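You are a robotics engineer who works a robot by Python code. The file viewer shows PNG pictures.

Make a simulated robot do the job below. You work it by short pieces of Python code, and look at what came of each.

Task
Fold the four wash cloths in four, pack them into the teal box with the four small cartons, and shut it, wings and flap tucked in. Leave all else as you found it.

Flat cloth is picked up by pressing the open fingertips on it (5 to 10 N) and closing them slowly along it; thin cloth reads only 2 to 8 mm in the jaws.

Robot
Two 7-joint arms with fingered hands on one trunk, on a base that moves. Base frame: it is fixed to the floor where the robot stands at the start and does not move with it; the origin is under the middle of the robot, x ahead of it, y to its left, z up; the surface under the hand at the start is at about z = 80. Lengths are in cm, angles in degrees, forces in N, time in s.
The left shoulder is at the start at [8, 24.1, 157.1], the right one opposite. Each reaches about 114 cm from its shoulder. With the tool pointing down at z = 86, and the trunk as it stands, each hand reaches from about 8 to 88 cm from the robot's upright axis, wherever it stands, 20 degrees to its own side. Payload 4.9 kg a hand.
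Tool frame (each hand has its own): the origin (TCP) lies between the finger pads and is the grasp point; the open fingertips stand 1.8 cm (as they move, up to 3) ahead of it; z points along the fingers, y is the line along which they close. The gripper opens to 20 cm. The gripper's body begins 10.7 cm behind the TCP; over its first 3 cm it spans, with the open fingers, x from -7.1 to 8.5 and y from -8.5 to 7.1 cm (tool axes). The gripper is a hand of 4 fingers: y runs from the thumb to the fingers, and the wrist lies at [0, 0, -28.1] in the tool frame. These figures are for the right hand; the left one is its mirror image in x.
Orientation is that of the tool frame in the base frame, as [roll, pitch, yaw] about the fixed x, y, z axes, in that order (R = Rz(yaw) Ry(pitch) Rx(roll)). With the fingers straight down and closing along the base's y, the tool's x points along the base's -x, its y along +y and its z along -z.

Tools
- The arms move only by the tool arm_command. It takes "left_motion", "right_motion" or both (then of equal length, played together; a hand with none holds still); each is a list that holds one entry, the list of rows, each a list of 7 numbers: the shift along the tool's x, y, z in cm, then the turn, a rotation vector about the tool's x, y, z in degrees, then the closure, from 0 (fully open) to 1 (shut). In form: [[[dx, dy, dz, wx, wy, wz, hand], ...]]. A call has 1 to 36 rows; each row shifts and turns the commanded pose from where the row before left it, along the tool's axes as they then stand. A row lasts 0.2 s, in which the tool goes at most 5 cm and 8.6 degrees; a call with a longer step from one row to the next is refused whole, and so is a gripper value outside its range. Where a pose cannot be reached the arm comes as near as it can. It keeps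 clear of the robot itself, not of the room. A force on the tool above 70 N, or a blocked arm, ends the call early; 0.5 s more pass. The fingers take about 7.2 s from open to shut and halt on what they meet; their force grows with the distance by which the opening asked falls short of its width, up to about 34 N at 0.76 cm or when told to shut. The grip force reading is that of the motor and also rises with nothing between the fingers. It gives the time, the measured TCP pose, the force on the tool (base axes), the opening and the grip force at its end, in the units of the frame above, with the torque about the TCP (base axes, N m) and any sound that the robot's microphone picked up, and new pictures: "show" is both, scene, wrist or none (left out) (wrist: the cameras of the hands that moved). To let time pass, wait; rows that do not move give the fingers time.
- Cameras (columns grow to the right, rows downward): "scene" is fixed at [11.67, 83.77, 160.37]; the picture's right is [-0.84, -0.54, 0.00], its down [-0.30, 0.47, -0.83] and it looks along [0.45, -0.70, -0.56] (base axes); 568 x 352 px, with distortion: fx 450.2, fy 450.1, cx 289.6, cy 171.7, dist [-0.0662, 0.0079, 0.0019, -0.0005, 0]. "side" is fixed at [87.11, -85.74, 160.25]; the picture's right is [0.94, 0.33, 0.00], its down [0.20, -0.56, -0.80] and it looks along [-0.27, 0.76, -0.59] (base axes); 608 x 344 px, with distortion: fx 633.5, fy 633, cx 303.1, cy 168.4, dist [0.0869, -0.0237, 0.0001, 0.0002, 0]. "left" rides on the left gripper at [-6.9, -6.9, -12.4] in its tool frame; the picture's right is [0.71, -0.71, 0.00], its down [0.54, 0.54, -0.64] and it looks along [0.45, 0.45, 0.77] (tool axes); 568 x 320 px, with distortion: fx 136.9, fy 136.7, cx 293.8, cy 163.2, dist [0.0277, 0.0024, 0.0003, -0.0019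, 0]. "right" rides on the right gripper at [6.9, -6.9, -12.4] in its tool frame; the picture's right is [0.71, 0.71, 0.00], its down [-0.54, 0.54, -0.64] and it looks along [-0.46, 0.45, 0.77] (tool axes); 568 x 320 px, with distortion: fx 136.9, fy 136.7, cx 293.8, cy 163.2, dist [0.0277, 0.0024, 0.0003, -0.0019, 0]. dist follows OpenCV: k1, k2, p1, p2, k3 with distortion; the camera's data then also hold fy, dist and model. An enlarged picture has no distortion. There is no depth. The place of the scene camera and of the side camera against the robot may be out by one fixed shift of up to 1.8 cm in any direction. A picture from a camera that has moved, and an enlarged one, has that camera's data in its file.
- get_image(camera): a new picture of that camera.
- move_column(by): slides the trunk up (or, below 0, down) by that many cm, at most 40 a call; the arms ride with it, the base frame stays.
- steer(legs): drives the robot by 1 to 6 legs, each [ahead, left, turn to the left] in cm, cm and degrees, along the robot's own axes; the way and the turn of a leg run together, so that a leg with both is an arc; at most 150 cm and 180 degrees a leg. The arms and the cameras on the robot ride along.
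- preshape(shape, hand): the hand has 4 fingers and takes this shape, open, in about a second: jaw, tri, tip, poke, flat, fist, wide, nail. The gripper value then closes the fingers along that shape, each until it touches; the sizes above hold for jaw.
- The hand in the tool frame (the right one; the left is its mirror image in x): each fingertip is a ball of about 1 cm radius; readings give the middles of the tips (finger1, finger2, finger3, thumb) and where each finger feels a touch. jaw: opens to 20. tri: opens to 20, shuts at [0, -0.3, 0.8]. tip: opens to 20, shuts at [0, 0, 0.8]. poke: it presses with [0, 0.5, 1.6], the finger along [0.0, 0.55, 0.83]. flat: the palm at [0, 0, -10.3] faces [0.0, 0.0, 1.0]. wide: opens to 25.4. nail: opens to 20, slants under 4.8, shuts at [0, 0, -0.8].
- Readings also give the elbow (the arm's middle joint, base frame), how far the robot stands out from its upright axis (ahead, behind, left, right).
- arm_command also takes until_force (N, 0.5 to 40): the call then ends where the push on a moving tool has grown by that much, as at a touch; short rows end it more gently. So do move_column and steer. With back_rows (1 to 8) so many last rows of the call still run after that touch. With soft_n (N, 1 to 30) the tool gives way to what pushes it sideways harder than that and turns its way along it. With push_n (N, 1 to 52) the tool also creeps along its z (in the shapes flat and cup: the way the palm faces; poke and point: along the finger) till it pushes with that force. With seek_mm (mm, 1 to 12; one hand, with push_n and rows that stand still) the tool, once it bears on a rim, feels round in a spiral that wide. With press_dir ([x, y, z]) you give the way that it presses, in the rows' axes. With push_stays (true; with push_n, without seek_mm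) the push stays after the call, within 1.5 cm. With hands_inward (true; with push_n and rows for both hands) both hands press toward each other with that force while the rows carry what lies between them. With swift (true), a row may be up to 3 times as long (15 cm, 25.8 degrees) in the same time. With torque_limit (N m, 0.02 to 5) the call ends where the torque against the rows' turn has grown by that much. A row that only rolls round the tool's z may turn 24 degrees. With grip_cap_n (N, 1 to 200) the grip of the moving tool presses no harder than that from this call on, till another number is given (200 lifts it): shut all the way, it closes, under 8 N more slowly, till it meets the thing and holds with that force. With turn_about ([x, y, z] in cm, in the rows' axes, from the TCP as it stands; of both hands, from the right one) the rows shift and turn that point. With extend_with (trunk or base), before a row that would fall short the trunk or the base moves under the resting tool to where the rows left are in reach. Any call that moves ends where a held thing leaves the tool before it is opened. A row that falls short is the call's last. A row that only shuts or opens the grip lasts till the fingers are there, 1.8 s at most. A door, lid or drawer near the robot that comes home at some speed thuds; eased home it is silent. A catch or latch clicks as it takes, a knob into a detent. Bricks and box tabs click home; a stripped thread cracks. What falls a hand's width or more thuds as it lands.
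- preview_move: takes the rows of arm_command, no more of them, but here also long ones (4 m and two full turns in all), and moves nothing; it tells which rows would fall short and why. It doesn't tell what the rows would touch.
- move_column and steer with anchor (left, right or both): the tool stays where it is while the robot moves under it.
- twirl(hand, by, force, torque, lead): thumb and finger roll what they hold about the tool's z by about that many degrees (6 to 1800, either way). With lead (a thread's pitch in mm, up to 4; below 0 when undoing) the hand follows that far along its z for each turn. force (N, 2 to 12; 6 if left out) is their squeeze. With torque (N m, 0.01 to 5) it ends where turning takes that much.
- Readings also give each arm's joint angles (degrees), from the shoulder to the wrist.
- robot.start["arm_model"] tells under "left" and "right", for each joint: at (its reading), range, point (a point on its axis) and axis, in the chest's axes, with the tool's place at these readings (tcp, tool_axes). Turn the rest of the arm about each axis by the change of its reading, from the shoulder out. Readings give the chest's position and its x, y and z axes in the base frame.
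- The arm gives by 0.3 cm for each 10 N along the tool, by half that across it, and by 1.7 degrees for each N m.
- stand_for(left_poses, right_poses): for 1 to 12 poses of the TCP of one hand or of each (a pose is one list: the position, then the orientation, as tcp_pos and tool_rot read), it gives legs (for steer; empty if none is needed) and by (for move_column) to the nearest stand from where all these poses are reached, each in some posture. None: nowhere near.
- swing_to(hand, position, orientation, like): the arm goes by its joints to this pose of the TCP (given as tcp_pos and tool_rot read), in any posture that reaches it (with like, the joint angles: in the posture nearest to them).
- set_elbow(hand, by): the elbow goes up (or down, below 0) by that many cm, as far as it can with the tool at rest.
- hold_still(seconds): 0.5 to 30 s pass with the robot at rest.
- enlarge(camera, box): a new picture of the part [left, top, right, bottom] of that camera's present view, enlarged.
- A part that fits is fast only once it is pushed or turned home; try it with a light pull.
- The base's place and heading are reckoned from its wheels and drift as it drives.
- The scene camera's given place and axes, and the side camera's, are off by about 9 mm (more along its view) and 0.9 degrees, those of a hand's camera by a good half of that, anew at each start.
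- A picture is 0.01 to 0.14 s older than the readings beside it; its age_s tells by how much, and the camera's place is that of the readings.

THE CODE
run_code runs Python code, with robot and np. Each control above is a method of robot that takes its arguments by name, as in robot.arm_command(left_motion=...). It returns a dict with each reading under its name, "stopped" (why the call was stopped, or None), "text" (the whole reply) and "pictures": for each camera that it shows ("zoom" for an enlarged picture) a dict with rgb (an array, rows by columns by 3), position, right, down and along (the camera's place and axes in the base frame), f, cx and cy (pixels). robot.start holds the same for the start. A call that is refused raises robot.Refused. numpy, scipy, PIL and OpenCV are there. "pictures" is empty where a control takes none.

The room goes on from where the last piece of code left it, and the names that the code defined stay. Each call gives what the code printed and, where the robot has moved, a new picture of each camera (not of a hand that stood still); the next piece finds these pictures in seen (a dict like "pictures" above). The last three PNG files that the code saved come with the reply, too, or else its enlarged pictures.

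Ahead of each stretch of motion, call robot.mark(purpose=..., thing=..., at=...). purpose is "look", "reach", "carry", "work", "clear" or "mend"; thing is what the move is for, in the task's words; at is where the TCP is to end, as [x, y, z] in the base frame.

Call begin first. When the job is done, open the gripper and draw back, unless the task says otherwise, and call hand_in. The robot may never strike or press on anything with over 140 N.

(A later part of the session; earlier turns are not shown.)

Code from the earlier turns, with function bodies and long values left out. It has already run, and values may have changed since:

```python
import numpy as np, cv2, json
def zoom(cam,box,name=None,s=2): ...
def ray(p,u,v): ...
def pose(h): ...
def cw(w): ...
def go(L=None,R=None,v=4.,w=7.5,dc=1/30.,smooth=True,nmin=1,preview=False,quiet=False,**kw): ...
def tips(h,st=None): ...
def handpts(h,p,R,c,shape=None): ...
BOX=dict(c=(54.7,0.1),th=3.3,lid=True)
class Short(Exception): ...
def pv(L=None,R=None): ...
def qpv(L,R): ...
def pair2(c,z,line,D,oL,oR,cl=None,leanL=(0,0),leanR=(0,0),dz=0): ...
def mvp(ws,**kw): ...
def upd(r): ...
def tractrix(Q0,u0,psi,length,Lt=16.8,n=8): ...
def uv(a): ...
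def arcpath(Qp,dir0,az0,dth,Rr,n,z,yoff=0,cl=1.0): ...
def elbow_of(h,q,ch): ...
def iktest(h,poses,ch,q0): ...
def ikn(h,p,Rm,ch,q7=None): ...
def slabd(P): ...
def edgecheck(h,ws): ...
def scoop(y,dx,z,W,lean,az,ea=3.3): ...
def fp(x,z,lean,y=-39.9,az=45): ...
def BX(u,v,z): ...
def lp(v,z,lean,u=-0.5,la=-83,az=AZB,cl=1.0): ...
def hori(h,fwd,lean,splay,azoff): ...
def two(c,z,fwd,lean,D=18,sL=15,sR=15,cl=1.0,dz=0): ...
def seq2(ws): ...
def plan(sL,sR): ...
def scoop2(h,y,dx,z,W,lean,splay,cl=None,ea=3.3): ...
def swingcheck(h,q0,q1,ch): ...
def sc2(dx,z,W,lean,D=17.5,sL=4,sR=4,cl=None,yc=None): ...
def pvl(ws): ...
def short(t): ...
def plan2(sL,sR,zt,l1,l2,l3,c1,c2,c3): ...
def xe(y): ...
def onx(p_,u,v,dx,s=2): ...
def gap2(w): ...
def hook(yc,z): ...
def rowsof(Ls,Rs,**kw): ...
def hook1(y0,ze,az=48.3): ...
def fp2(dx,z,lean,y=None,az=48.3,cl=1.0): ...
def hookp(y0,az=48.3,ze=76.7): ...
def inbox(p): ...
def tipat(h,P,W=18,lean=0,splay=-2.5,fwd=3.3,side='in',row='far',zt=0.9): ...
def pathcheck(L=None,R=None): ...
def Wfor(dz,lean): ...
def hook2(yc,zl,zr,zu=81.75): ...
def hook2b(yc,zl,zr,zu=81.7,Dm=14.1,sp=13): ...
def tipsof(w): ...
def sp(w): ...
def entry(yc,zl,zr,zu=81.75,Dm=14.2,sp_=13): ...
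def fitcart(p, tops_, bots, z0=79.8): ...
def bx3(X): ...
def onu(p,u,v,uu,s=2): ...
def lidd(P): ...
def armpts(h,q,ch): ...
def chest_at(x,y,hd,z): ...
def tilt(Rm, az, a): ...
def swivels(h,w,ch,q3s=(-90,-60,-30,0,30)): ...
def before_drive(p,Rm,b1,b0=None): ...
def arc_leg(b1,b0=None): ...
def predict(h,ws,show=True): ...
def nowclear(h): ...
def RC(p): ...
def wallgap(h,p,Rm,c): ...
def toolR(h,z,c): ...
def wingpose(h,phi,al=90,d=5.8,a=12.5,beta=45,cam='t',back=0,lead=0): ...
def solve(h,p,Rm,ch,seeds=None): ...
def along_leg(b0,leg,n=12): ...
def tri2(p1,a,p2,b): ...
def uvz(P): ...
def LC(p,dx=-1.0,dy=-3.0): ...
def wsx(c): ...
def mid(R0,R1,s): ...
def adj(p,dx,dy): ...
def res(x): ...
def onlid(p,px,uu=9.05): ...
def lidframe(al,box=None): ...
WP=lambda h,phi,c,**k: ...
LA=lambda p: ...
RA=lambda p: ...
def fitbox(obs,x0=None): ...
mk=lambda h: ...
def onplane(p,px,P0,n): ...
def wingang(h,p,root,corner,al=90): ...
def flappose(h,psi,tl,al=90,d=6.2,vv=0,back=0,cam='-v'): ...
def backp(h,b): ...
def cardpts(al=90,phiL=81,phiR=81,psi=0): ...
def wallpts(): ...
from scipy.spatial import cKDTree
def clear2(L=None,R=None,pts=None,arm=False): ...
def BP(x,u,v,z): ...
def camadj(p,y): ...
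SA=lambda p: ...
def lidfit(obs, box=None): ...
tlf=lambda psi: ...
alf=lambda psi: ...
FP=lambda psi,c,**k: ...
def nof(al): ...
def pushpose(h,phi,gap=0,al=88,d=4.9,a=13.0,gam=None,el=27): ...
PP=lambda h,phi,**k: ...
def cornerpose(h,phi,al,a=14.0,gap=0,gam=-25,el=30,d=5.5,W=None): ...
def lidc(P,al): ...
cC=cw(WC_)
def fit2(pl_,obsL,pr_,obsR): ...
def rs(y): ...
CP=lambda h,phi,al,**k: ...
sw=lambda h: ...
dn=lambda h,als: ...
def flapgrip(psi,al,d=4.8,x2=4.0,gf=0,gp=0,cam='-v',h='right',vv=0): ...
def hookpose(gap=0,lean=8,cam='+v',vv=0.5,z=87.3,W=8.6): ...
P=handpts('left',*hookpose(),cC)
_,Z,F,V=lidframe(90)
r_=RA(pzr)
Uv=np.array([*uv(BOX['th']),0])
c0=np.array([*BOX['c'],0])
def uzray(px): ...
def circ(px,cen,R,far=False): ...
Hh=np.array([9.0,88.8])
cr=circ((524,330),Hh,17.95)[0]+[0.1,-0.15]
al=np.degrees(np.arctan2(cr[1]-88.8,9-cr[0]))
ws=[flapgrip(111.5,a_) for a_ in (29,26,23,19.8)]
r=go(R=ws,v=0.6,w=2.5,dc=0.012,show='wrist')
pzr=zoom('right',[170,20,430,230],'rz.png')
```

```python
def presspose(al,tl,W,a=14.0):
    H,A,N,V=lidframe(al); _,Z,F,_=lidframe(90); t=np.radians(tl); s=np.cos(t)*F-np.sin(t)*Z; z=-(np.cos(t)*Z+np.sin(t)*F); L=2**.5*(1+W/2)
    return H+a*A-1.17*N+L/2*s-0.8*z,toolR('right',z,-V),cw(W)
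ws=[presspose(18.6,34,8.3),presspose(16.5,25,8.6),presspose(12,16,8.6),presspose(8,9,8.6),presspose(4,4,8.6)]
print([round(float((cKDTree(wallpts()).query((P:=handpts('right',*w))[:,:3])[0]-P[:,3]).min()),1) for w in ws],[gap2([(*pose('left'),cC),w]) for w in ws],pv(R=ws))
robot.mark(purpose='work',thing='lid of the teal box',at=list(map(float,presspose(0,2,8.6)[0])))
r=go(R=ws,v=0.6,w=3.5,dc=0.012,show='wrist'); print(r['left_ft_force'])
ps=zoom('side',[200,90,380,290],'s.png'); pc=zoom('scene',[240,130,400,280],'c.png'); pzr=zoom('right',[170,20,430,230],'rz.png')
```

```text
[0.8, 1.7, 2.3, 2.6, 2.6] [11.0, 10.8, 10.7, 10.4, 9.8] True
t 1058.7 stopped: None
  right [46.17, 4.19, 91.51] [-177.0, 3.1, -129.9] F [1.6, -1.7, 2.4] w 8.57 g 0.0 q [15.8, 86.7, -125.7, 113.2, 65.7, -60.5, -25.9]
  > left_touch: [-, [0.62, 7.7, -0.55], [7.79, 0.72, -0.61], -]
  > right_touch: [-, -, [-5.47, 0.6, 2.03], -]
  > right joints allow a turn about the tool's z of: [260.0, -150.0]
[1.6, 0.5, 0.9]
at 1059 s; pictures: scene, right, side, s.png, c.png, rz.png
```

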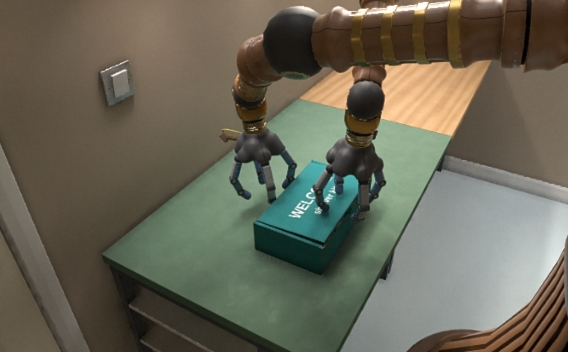

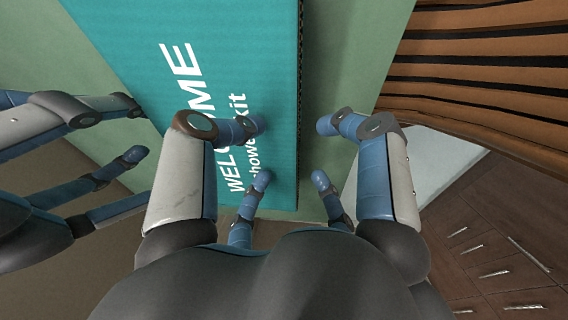

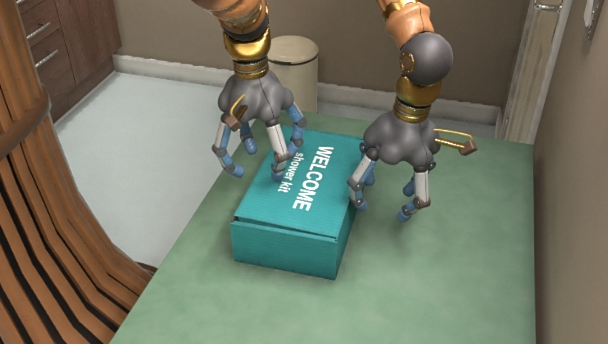

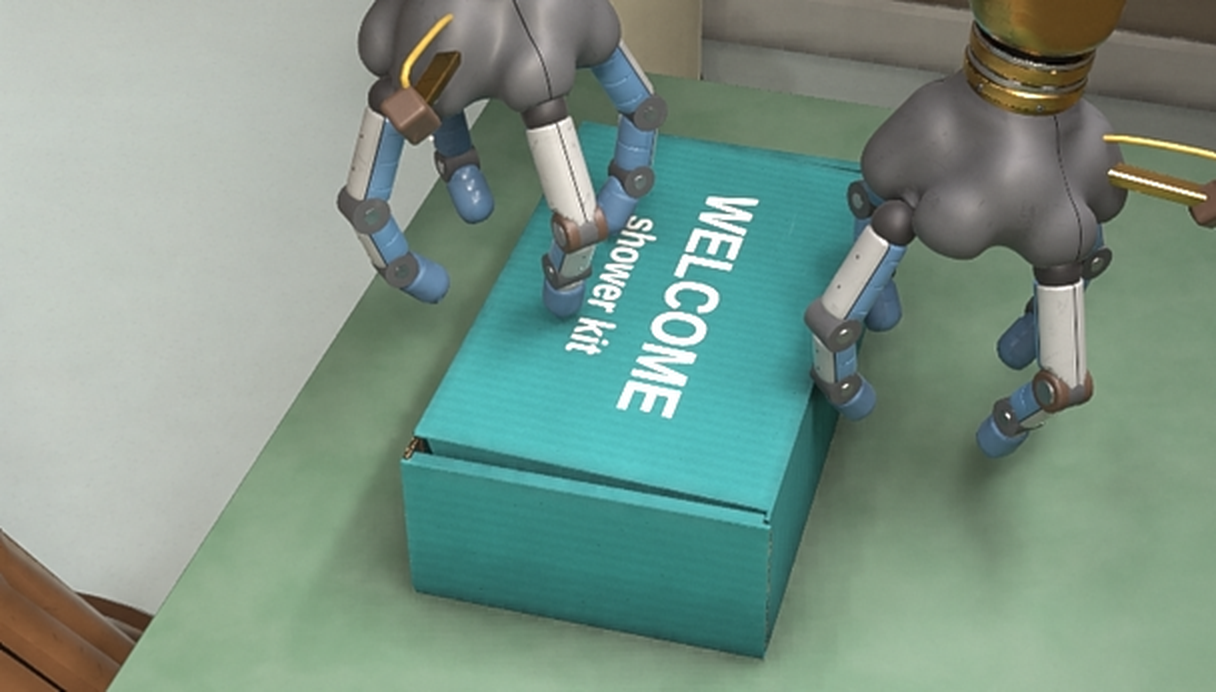

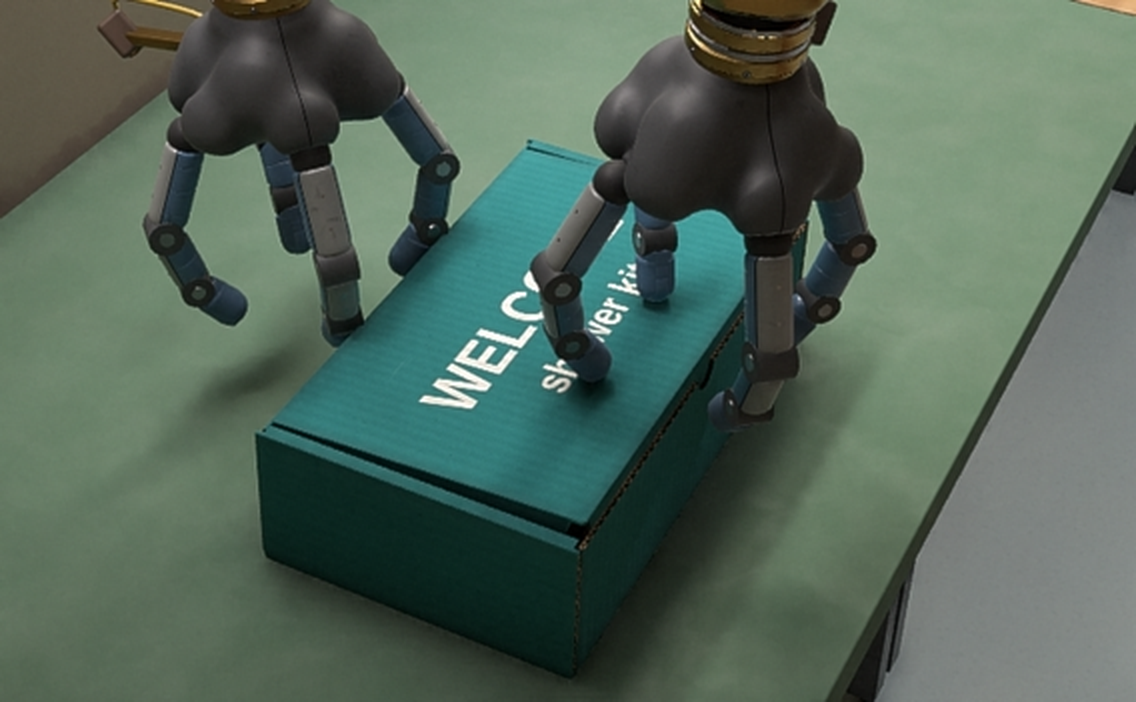

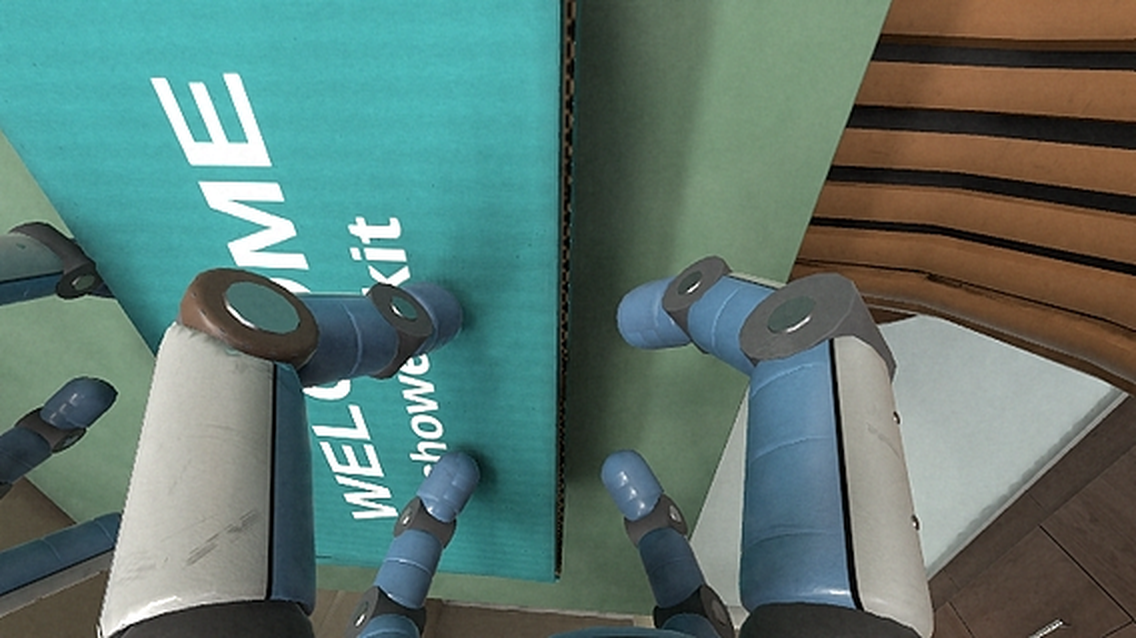

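```python
r=go(R=[presspose(-0.8,3,8.6)],v=0.2,until_force=10,show='wrist'); print([uvz(t) for t in tips('right')])
ps=zoom('side',[200,110,380,290],'s.png'); pc=zoom('scene',[240,150,400,280],'c.png')
```

```text
t 1060.7 stopped: None
  right [45.93, 4.32, 90.3] [-177.7, 2.2, -129.7] F [0.8, 0.1, 3.3] w 8.53 g 0.1 q [15.5, 85.4, -126.1, 111.5, 66.4, -59.9, -27.5]
  > left_touch: [-, [0.69, 7.76, -0.59], -, -]
  > right_touch: [-, -, [-5.04, 0.59, 1.86], [0.64, -5.57, 1.93]]
  > right joints allow a turn about the tool's z of: [260.0, -150.0]
[[-12.4, -3.6, 89.3], [-12.5, 3.7, 89.3], [-5.2, 3.7, 89.8], [-5.1, -3.6, 89.7]]
at 1061 s; pictures: scene, right, side, s.png, c.png
```

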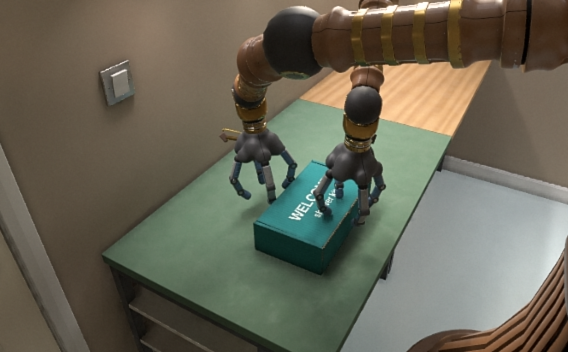

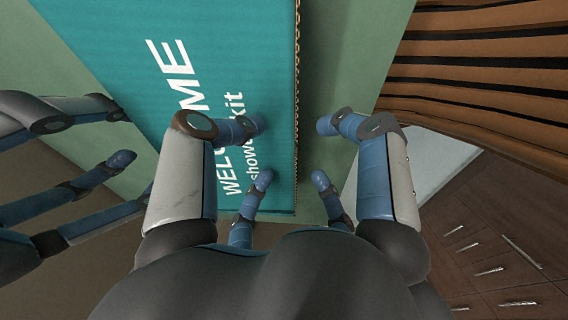

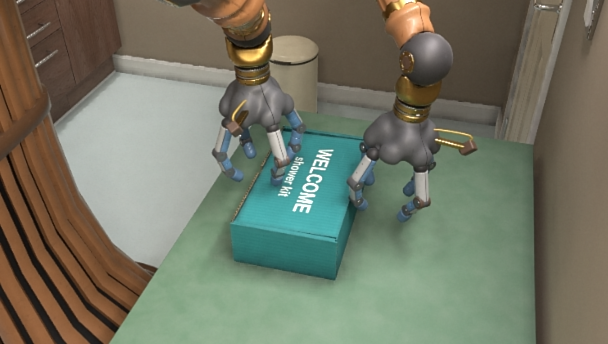

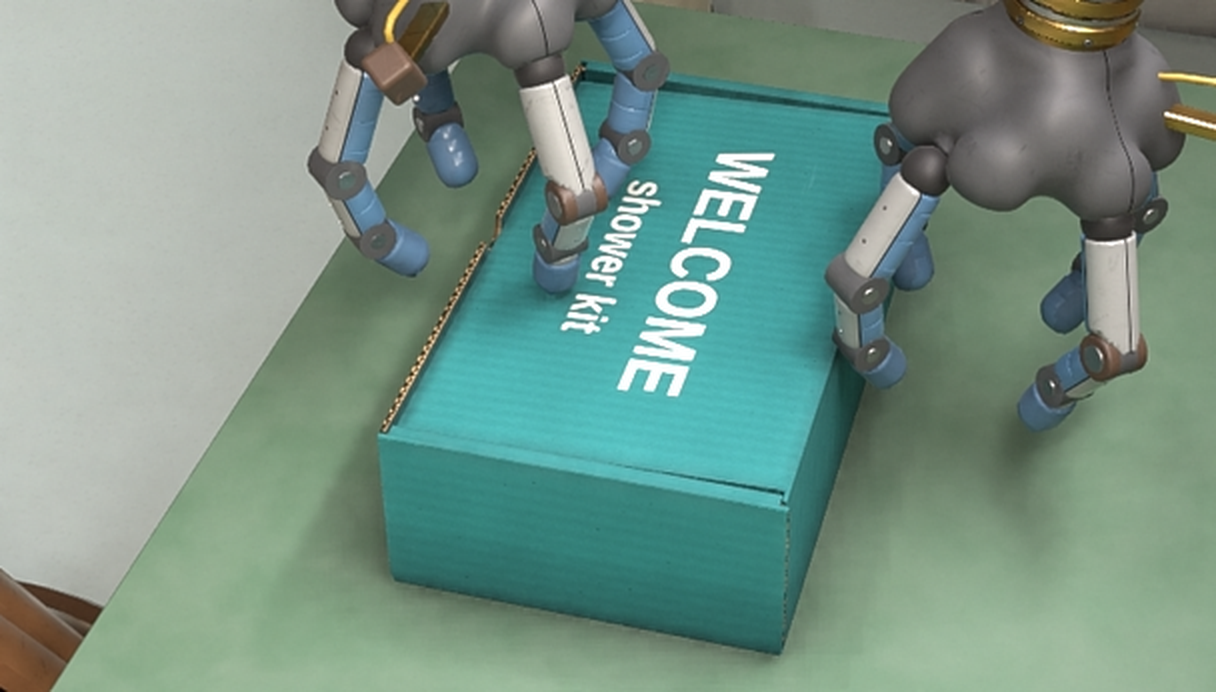

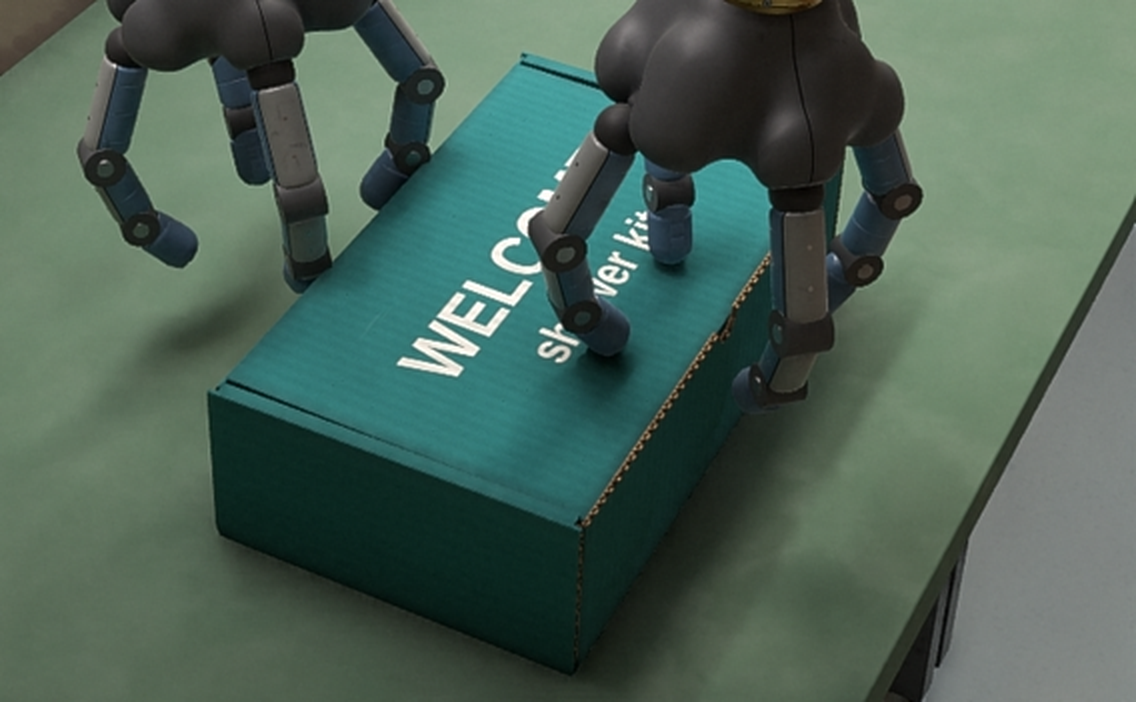

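```python
pR,rR=pose('right'); pL,rL=pose('left')
robot.mark(purpose='clear',thing='teal box',at=list(map(float,BX(-12,-18,106))))
r=go(L=[(pL-0.8*F+[0,0,0.8],rL,cC),(pL-1.5*F+[0,0,6],rL,cw(10))],R=[(pR+[0,0,1.2],rR,cC),(pR+[0,0,6],rR,cw(10))],v=[0.5,2],show='wrist')
ps=zoom('side',[200,110,380,290],'s.png'); pc=zoom('scene',[240,150,400,280],'c.png')
```

```text
t 1062.6 stopped: None
  left [71.09, 6.94, 93.62] [174.4, -5.7, -129.2] F [1.0, 0.7, -0.2] w 9.93 g 0.1 q [7.1, 86.7, -124.1, 61.3, -68.7, 63.9, 0.7]
  right [45.97, 4.29, 96.23] [-178.0, 1.7, -129.7] F [0.1, -0.8, -0.9] w 9.93 g 0.0 q [16.9, 90.5, -122.2, 116.0, 71.9, -62.1, -28.2]
  > left joints allow a turn about the tool's z of: [170.0, -180.0]
  > right joints allow a turn about the tool's z of: [240.0, -150.0]
at 1063 s; pictures: scene, right, left, side, s.png, c.png
```

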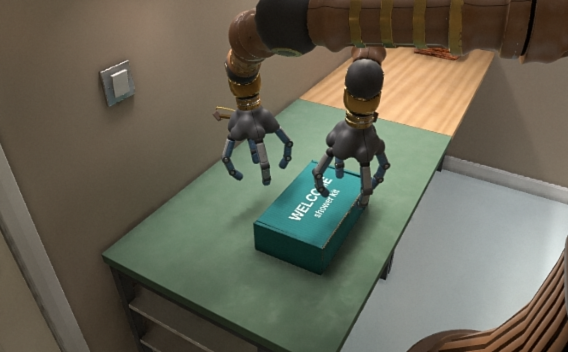

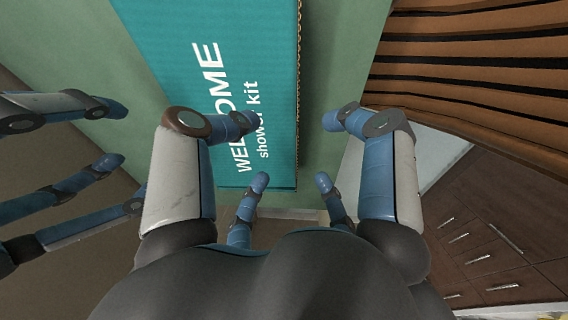

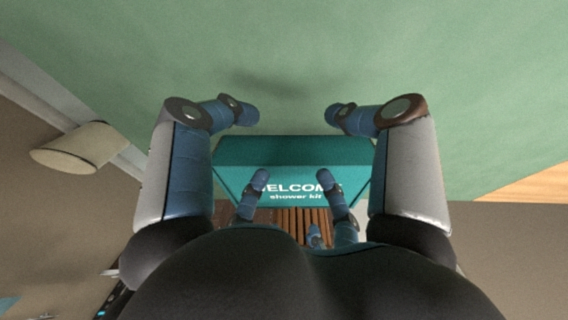

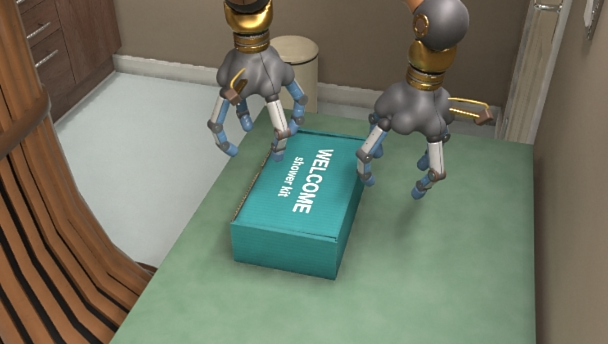

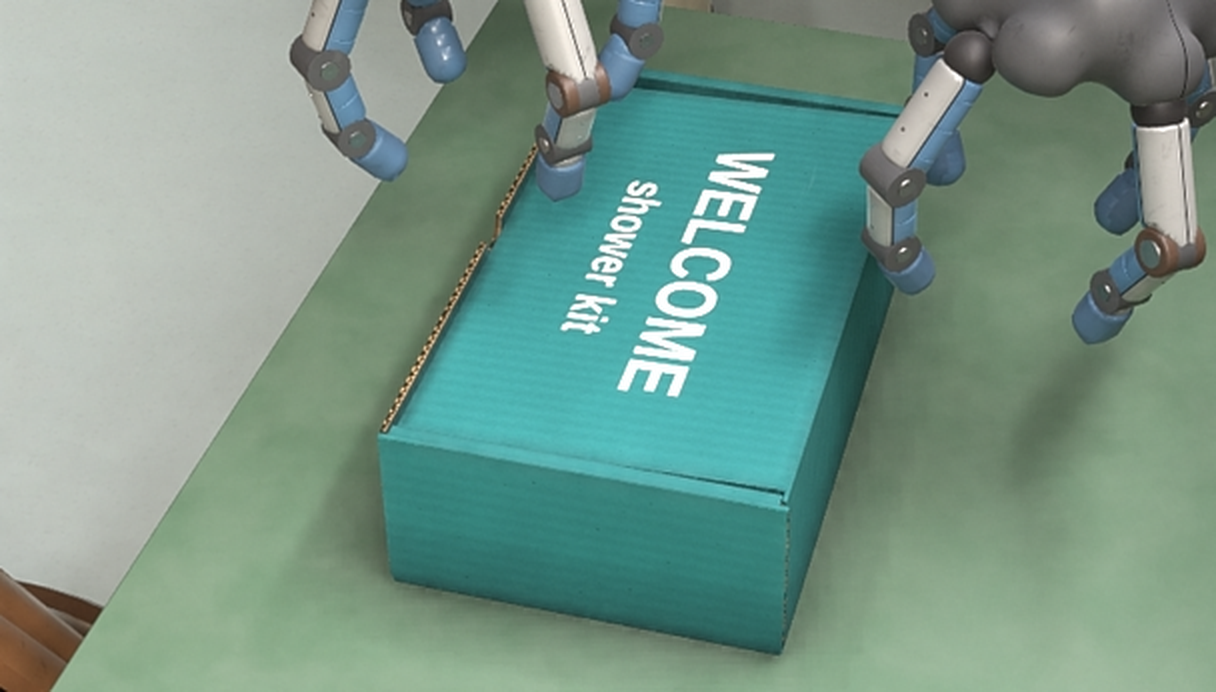

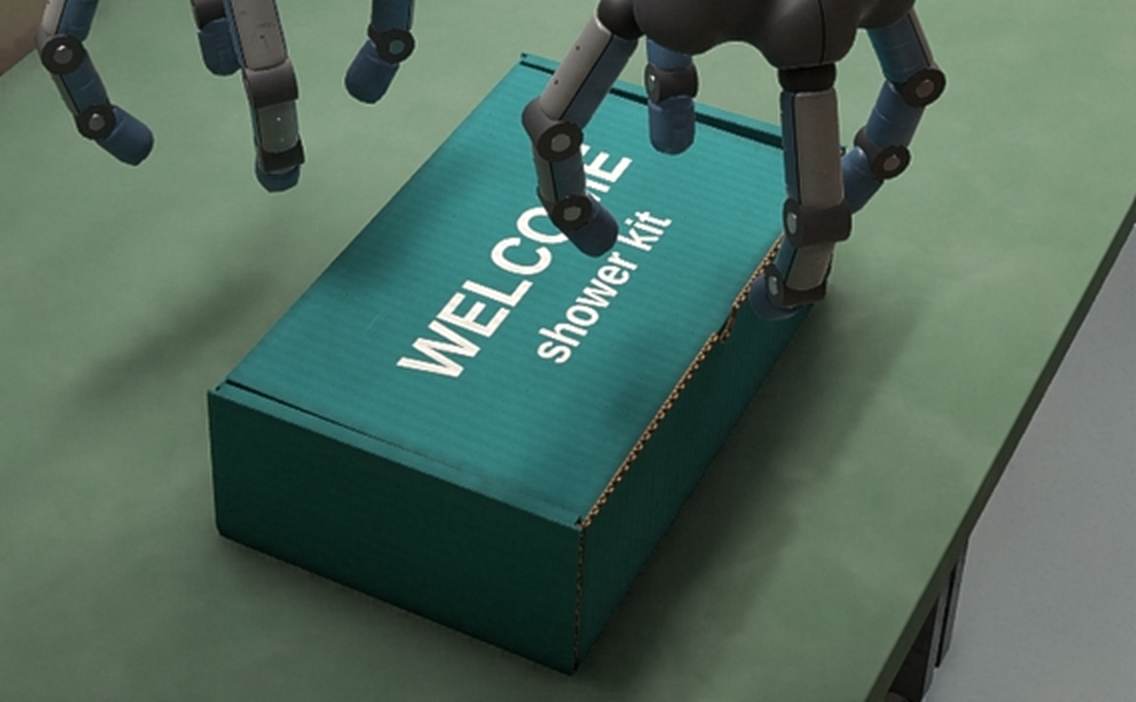

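```python
pR,rR=pose('right'); pL,rL=pose('left')
Lw=[(BX(12,12,102),rL,cw(13)),(BX(-4,31,108),rL,0.0)]; Rw=[(BX(-9,-11,103),rR,cw(13)),(BX(-8,-31,108),rR,0.0)]
o=clear2(Lw,Rw,np.r_[wallpts(),cardpts(0,90,90,90)]); ok=pv(L=Lw,R=Rw); print(ok)
if ok:
    robot.mark(purpose='clear',thing='teal box',at=list(map(float,Rw[-1][0])))
    r=go(L=Lw,R=Rw,v=3)
    r=robot.hold_still(seconds=4); upd(r); print(r['text'][-300:])
    ps=zoom('side',[200,110,380,290],'s.png'); pc=zoom('scene',[240,150,400,280],'c.png')
```

```text
left [ 5.   5.5  6.2  6.9  7.7  8.5  9.3 10.2 11.  11.8 12.3 12.7 12.9 12.9 12.9 13.  13.1 13.3 13.5 13.8 14.2 14.6 15.  15.6 16.1 16.7 17.3 18. ]
right [ 6.4  7.1  7.7  8.4  9.1  9.7 10.4 11.  11.7 12.3 12.8 13.1 13.3 13.6 13.9 14.2 14.5 14.8 15.1 15.4 15.8 16.1 16.5 17.  17.5 18.  18.6 19.2]
gap 8.0
True
t 1066.4 stopped: None
  left [47.93, 35.63, 107.96] [174.5, -5.8, -129.2] F [1.0, 0.9, 0.9] w 19.69 g 0.1 q [55.4, 107.5, -119.8, 115.1, -78.1, 61.2, 2.6]
  right [49.47, -26.48, 107.94] [-178.1, 1.9, -129.6] F [2.2, 0.4, -0.2] w 19.69 g 0.0 q [61.4, 107.7, -118.8, 134.3, 79.6, -56.4, -60.4]
  > left joints allow a turn about the tool's z of: [170.0, -180.0]
  > right joints allow a turn about the tool's z of: [240.0, -110.0]
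79.5, -56.5, -60.3]
right_elbow: [36.5, -59.6, 158.9]
trunk travel left (down, up): [-48.9, 35.1]
robot x, y, heading: [-2.85, -4.06, 7.5]
stands out: [71.0, 30.0, 67.0, 69.0]
chest position: [-2.58, -4.02, 147.19]
chest axes: [[0.9909, 0.1343, -0.0041], [-0.1343, 0.9909, 0.0], [0.004, 0.0005, 1.0]]
at 1070 s; pictures: scene, right, left, side, s.png, c.png
```

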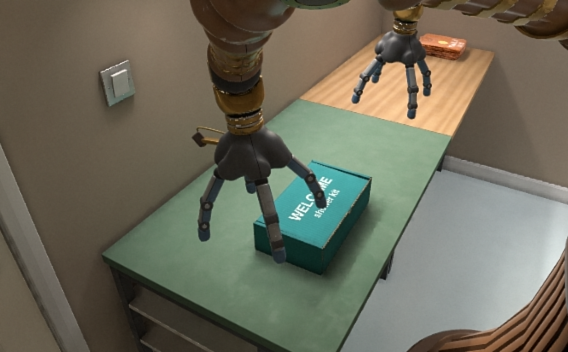

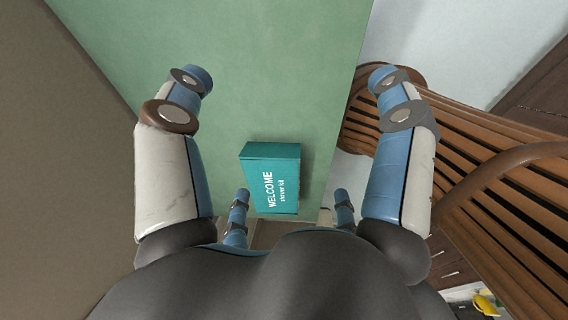

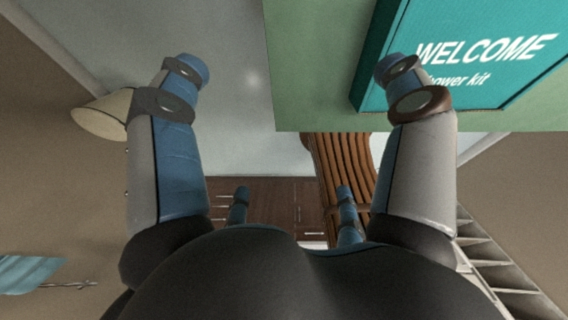

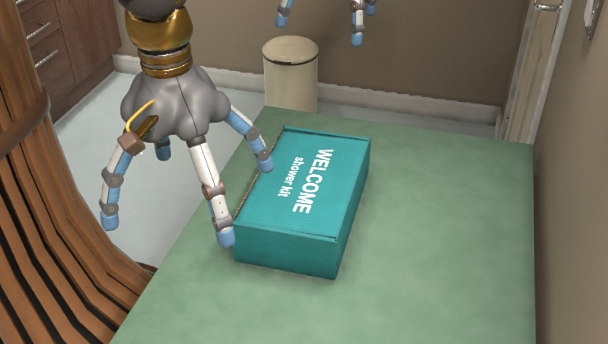

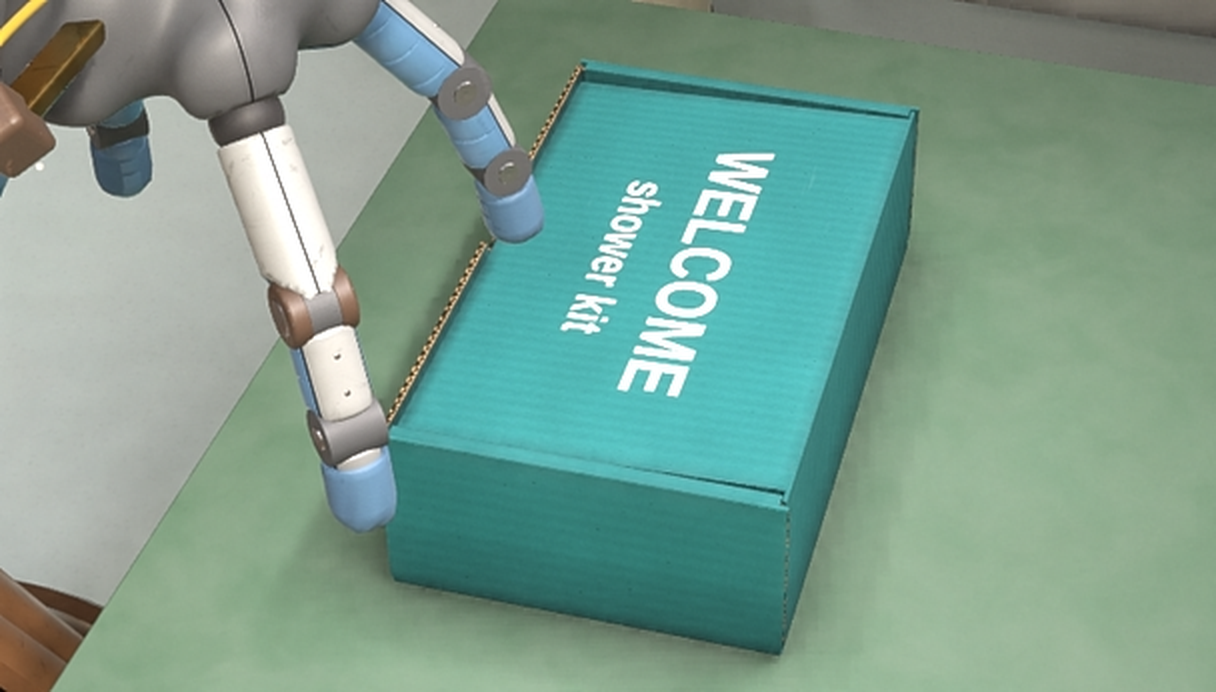

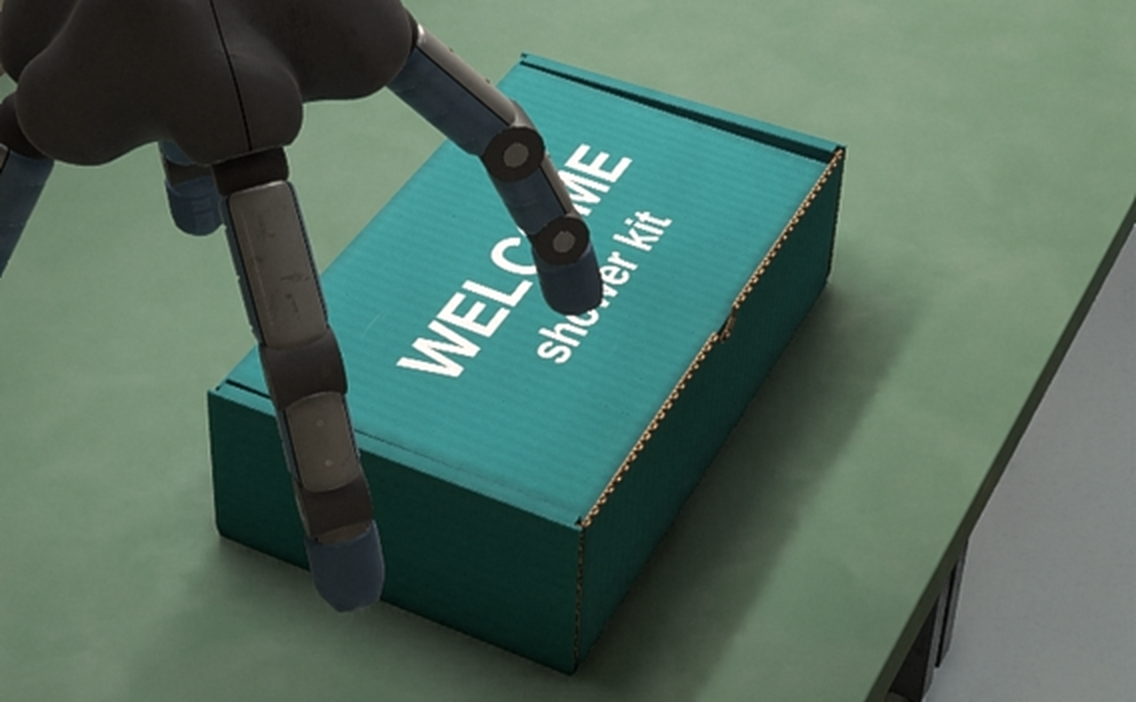

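Request:
hand_in()

```text
Handed in.
```

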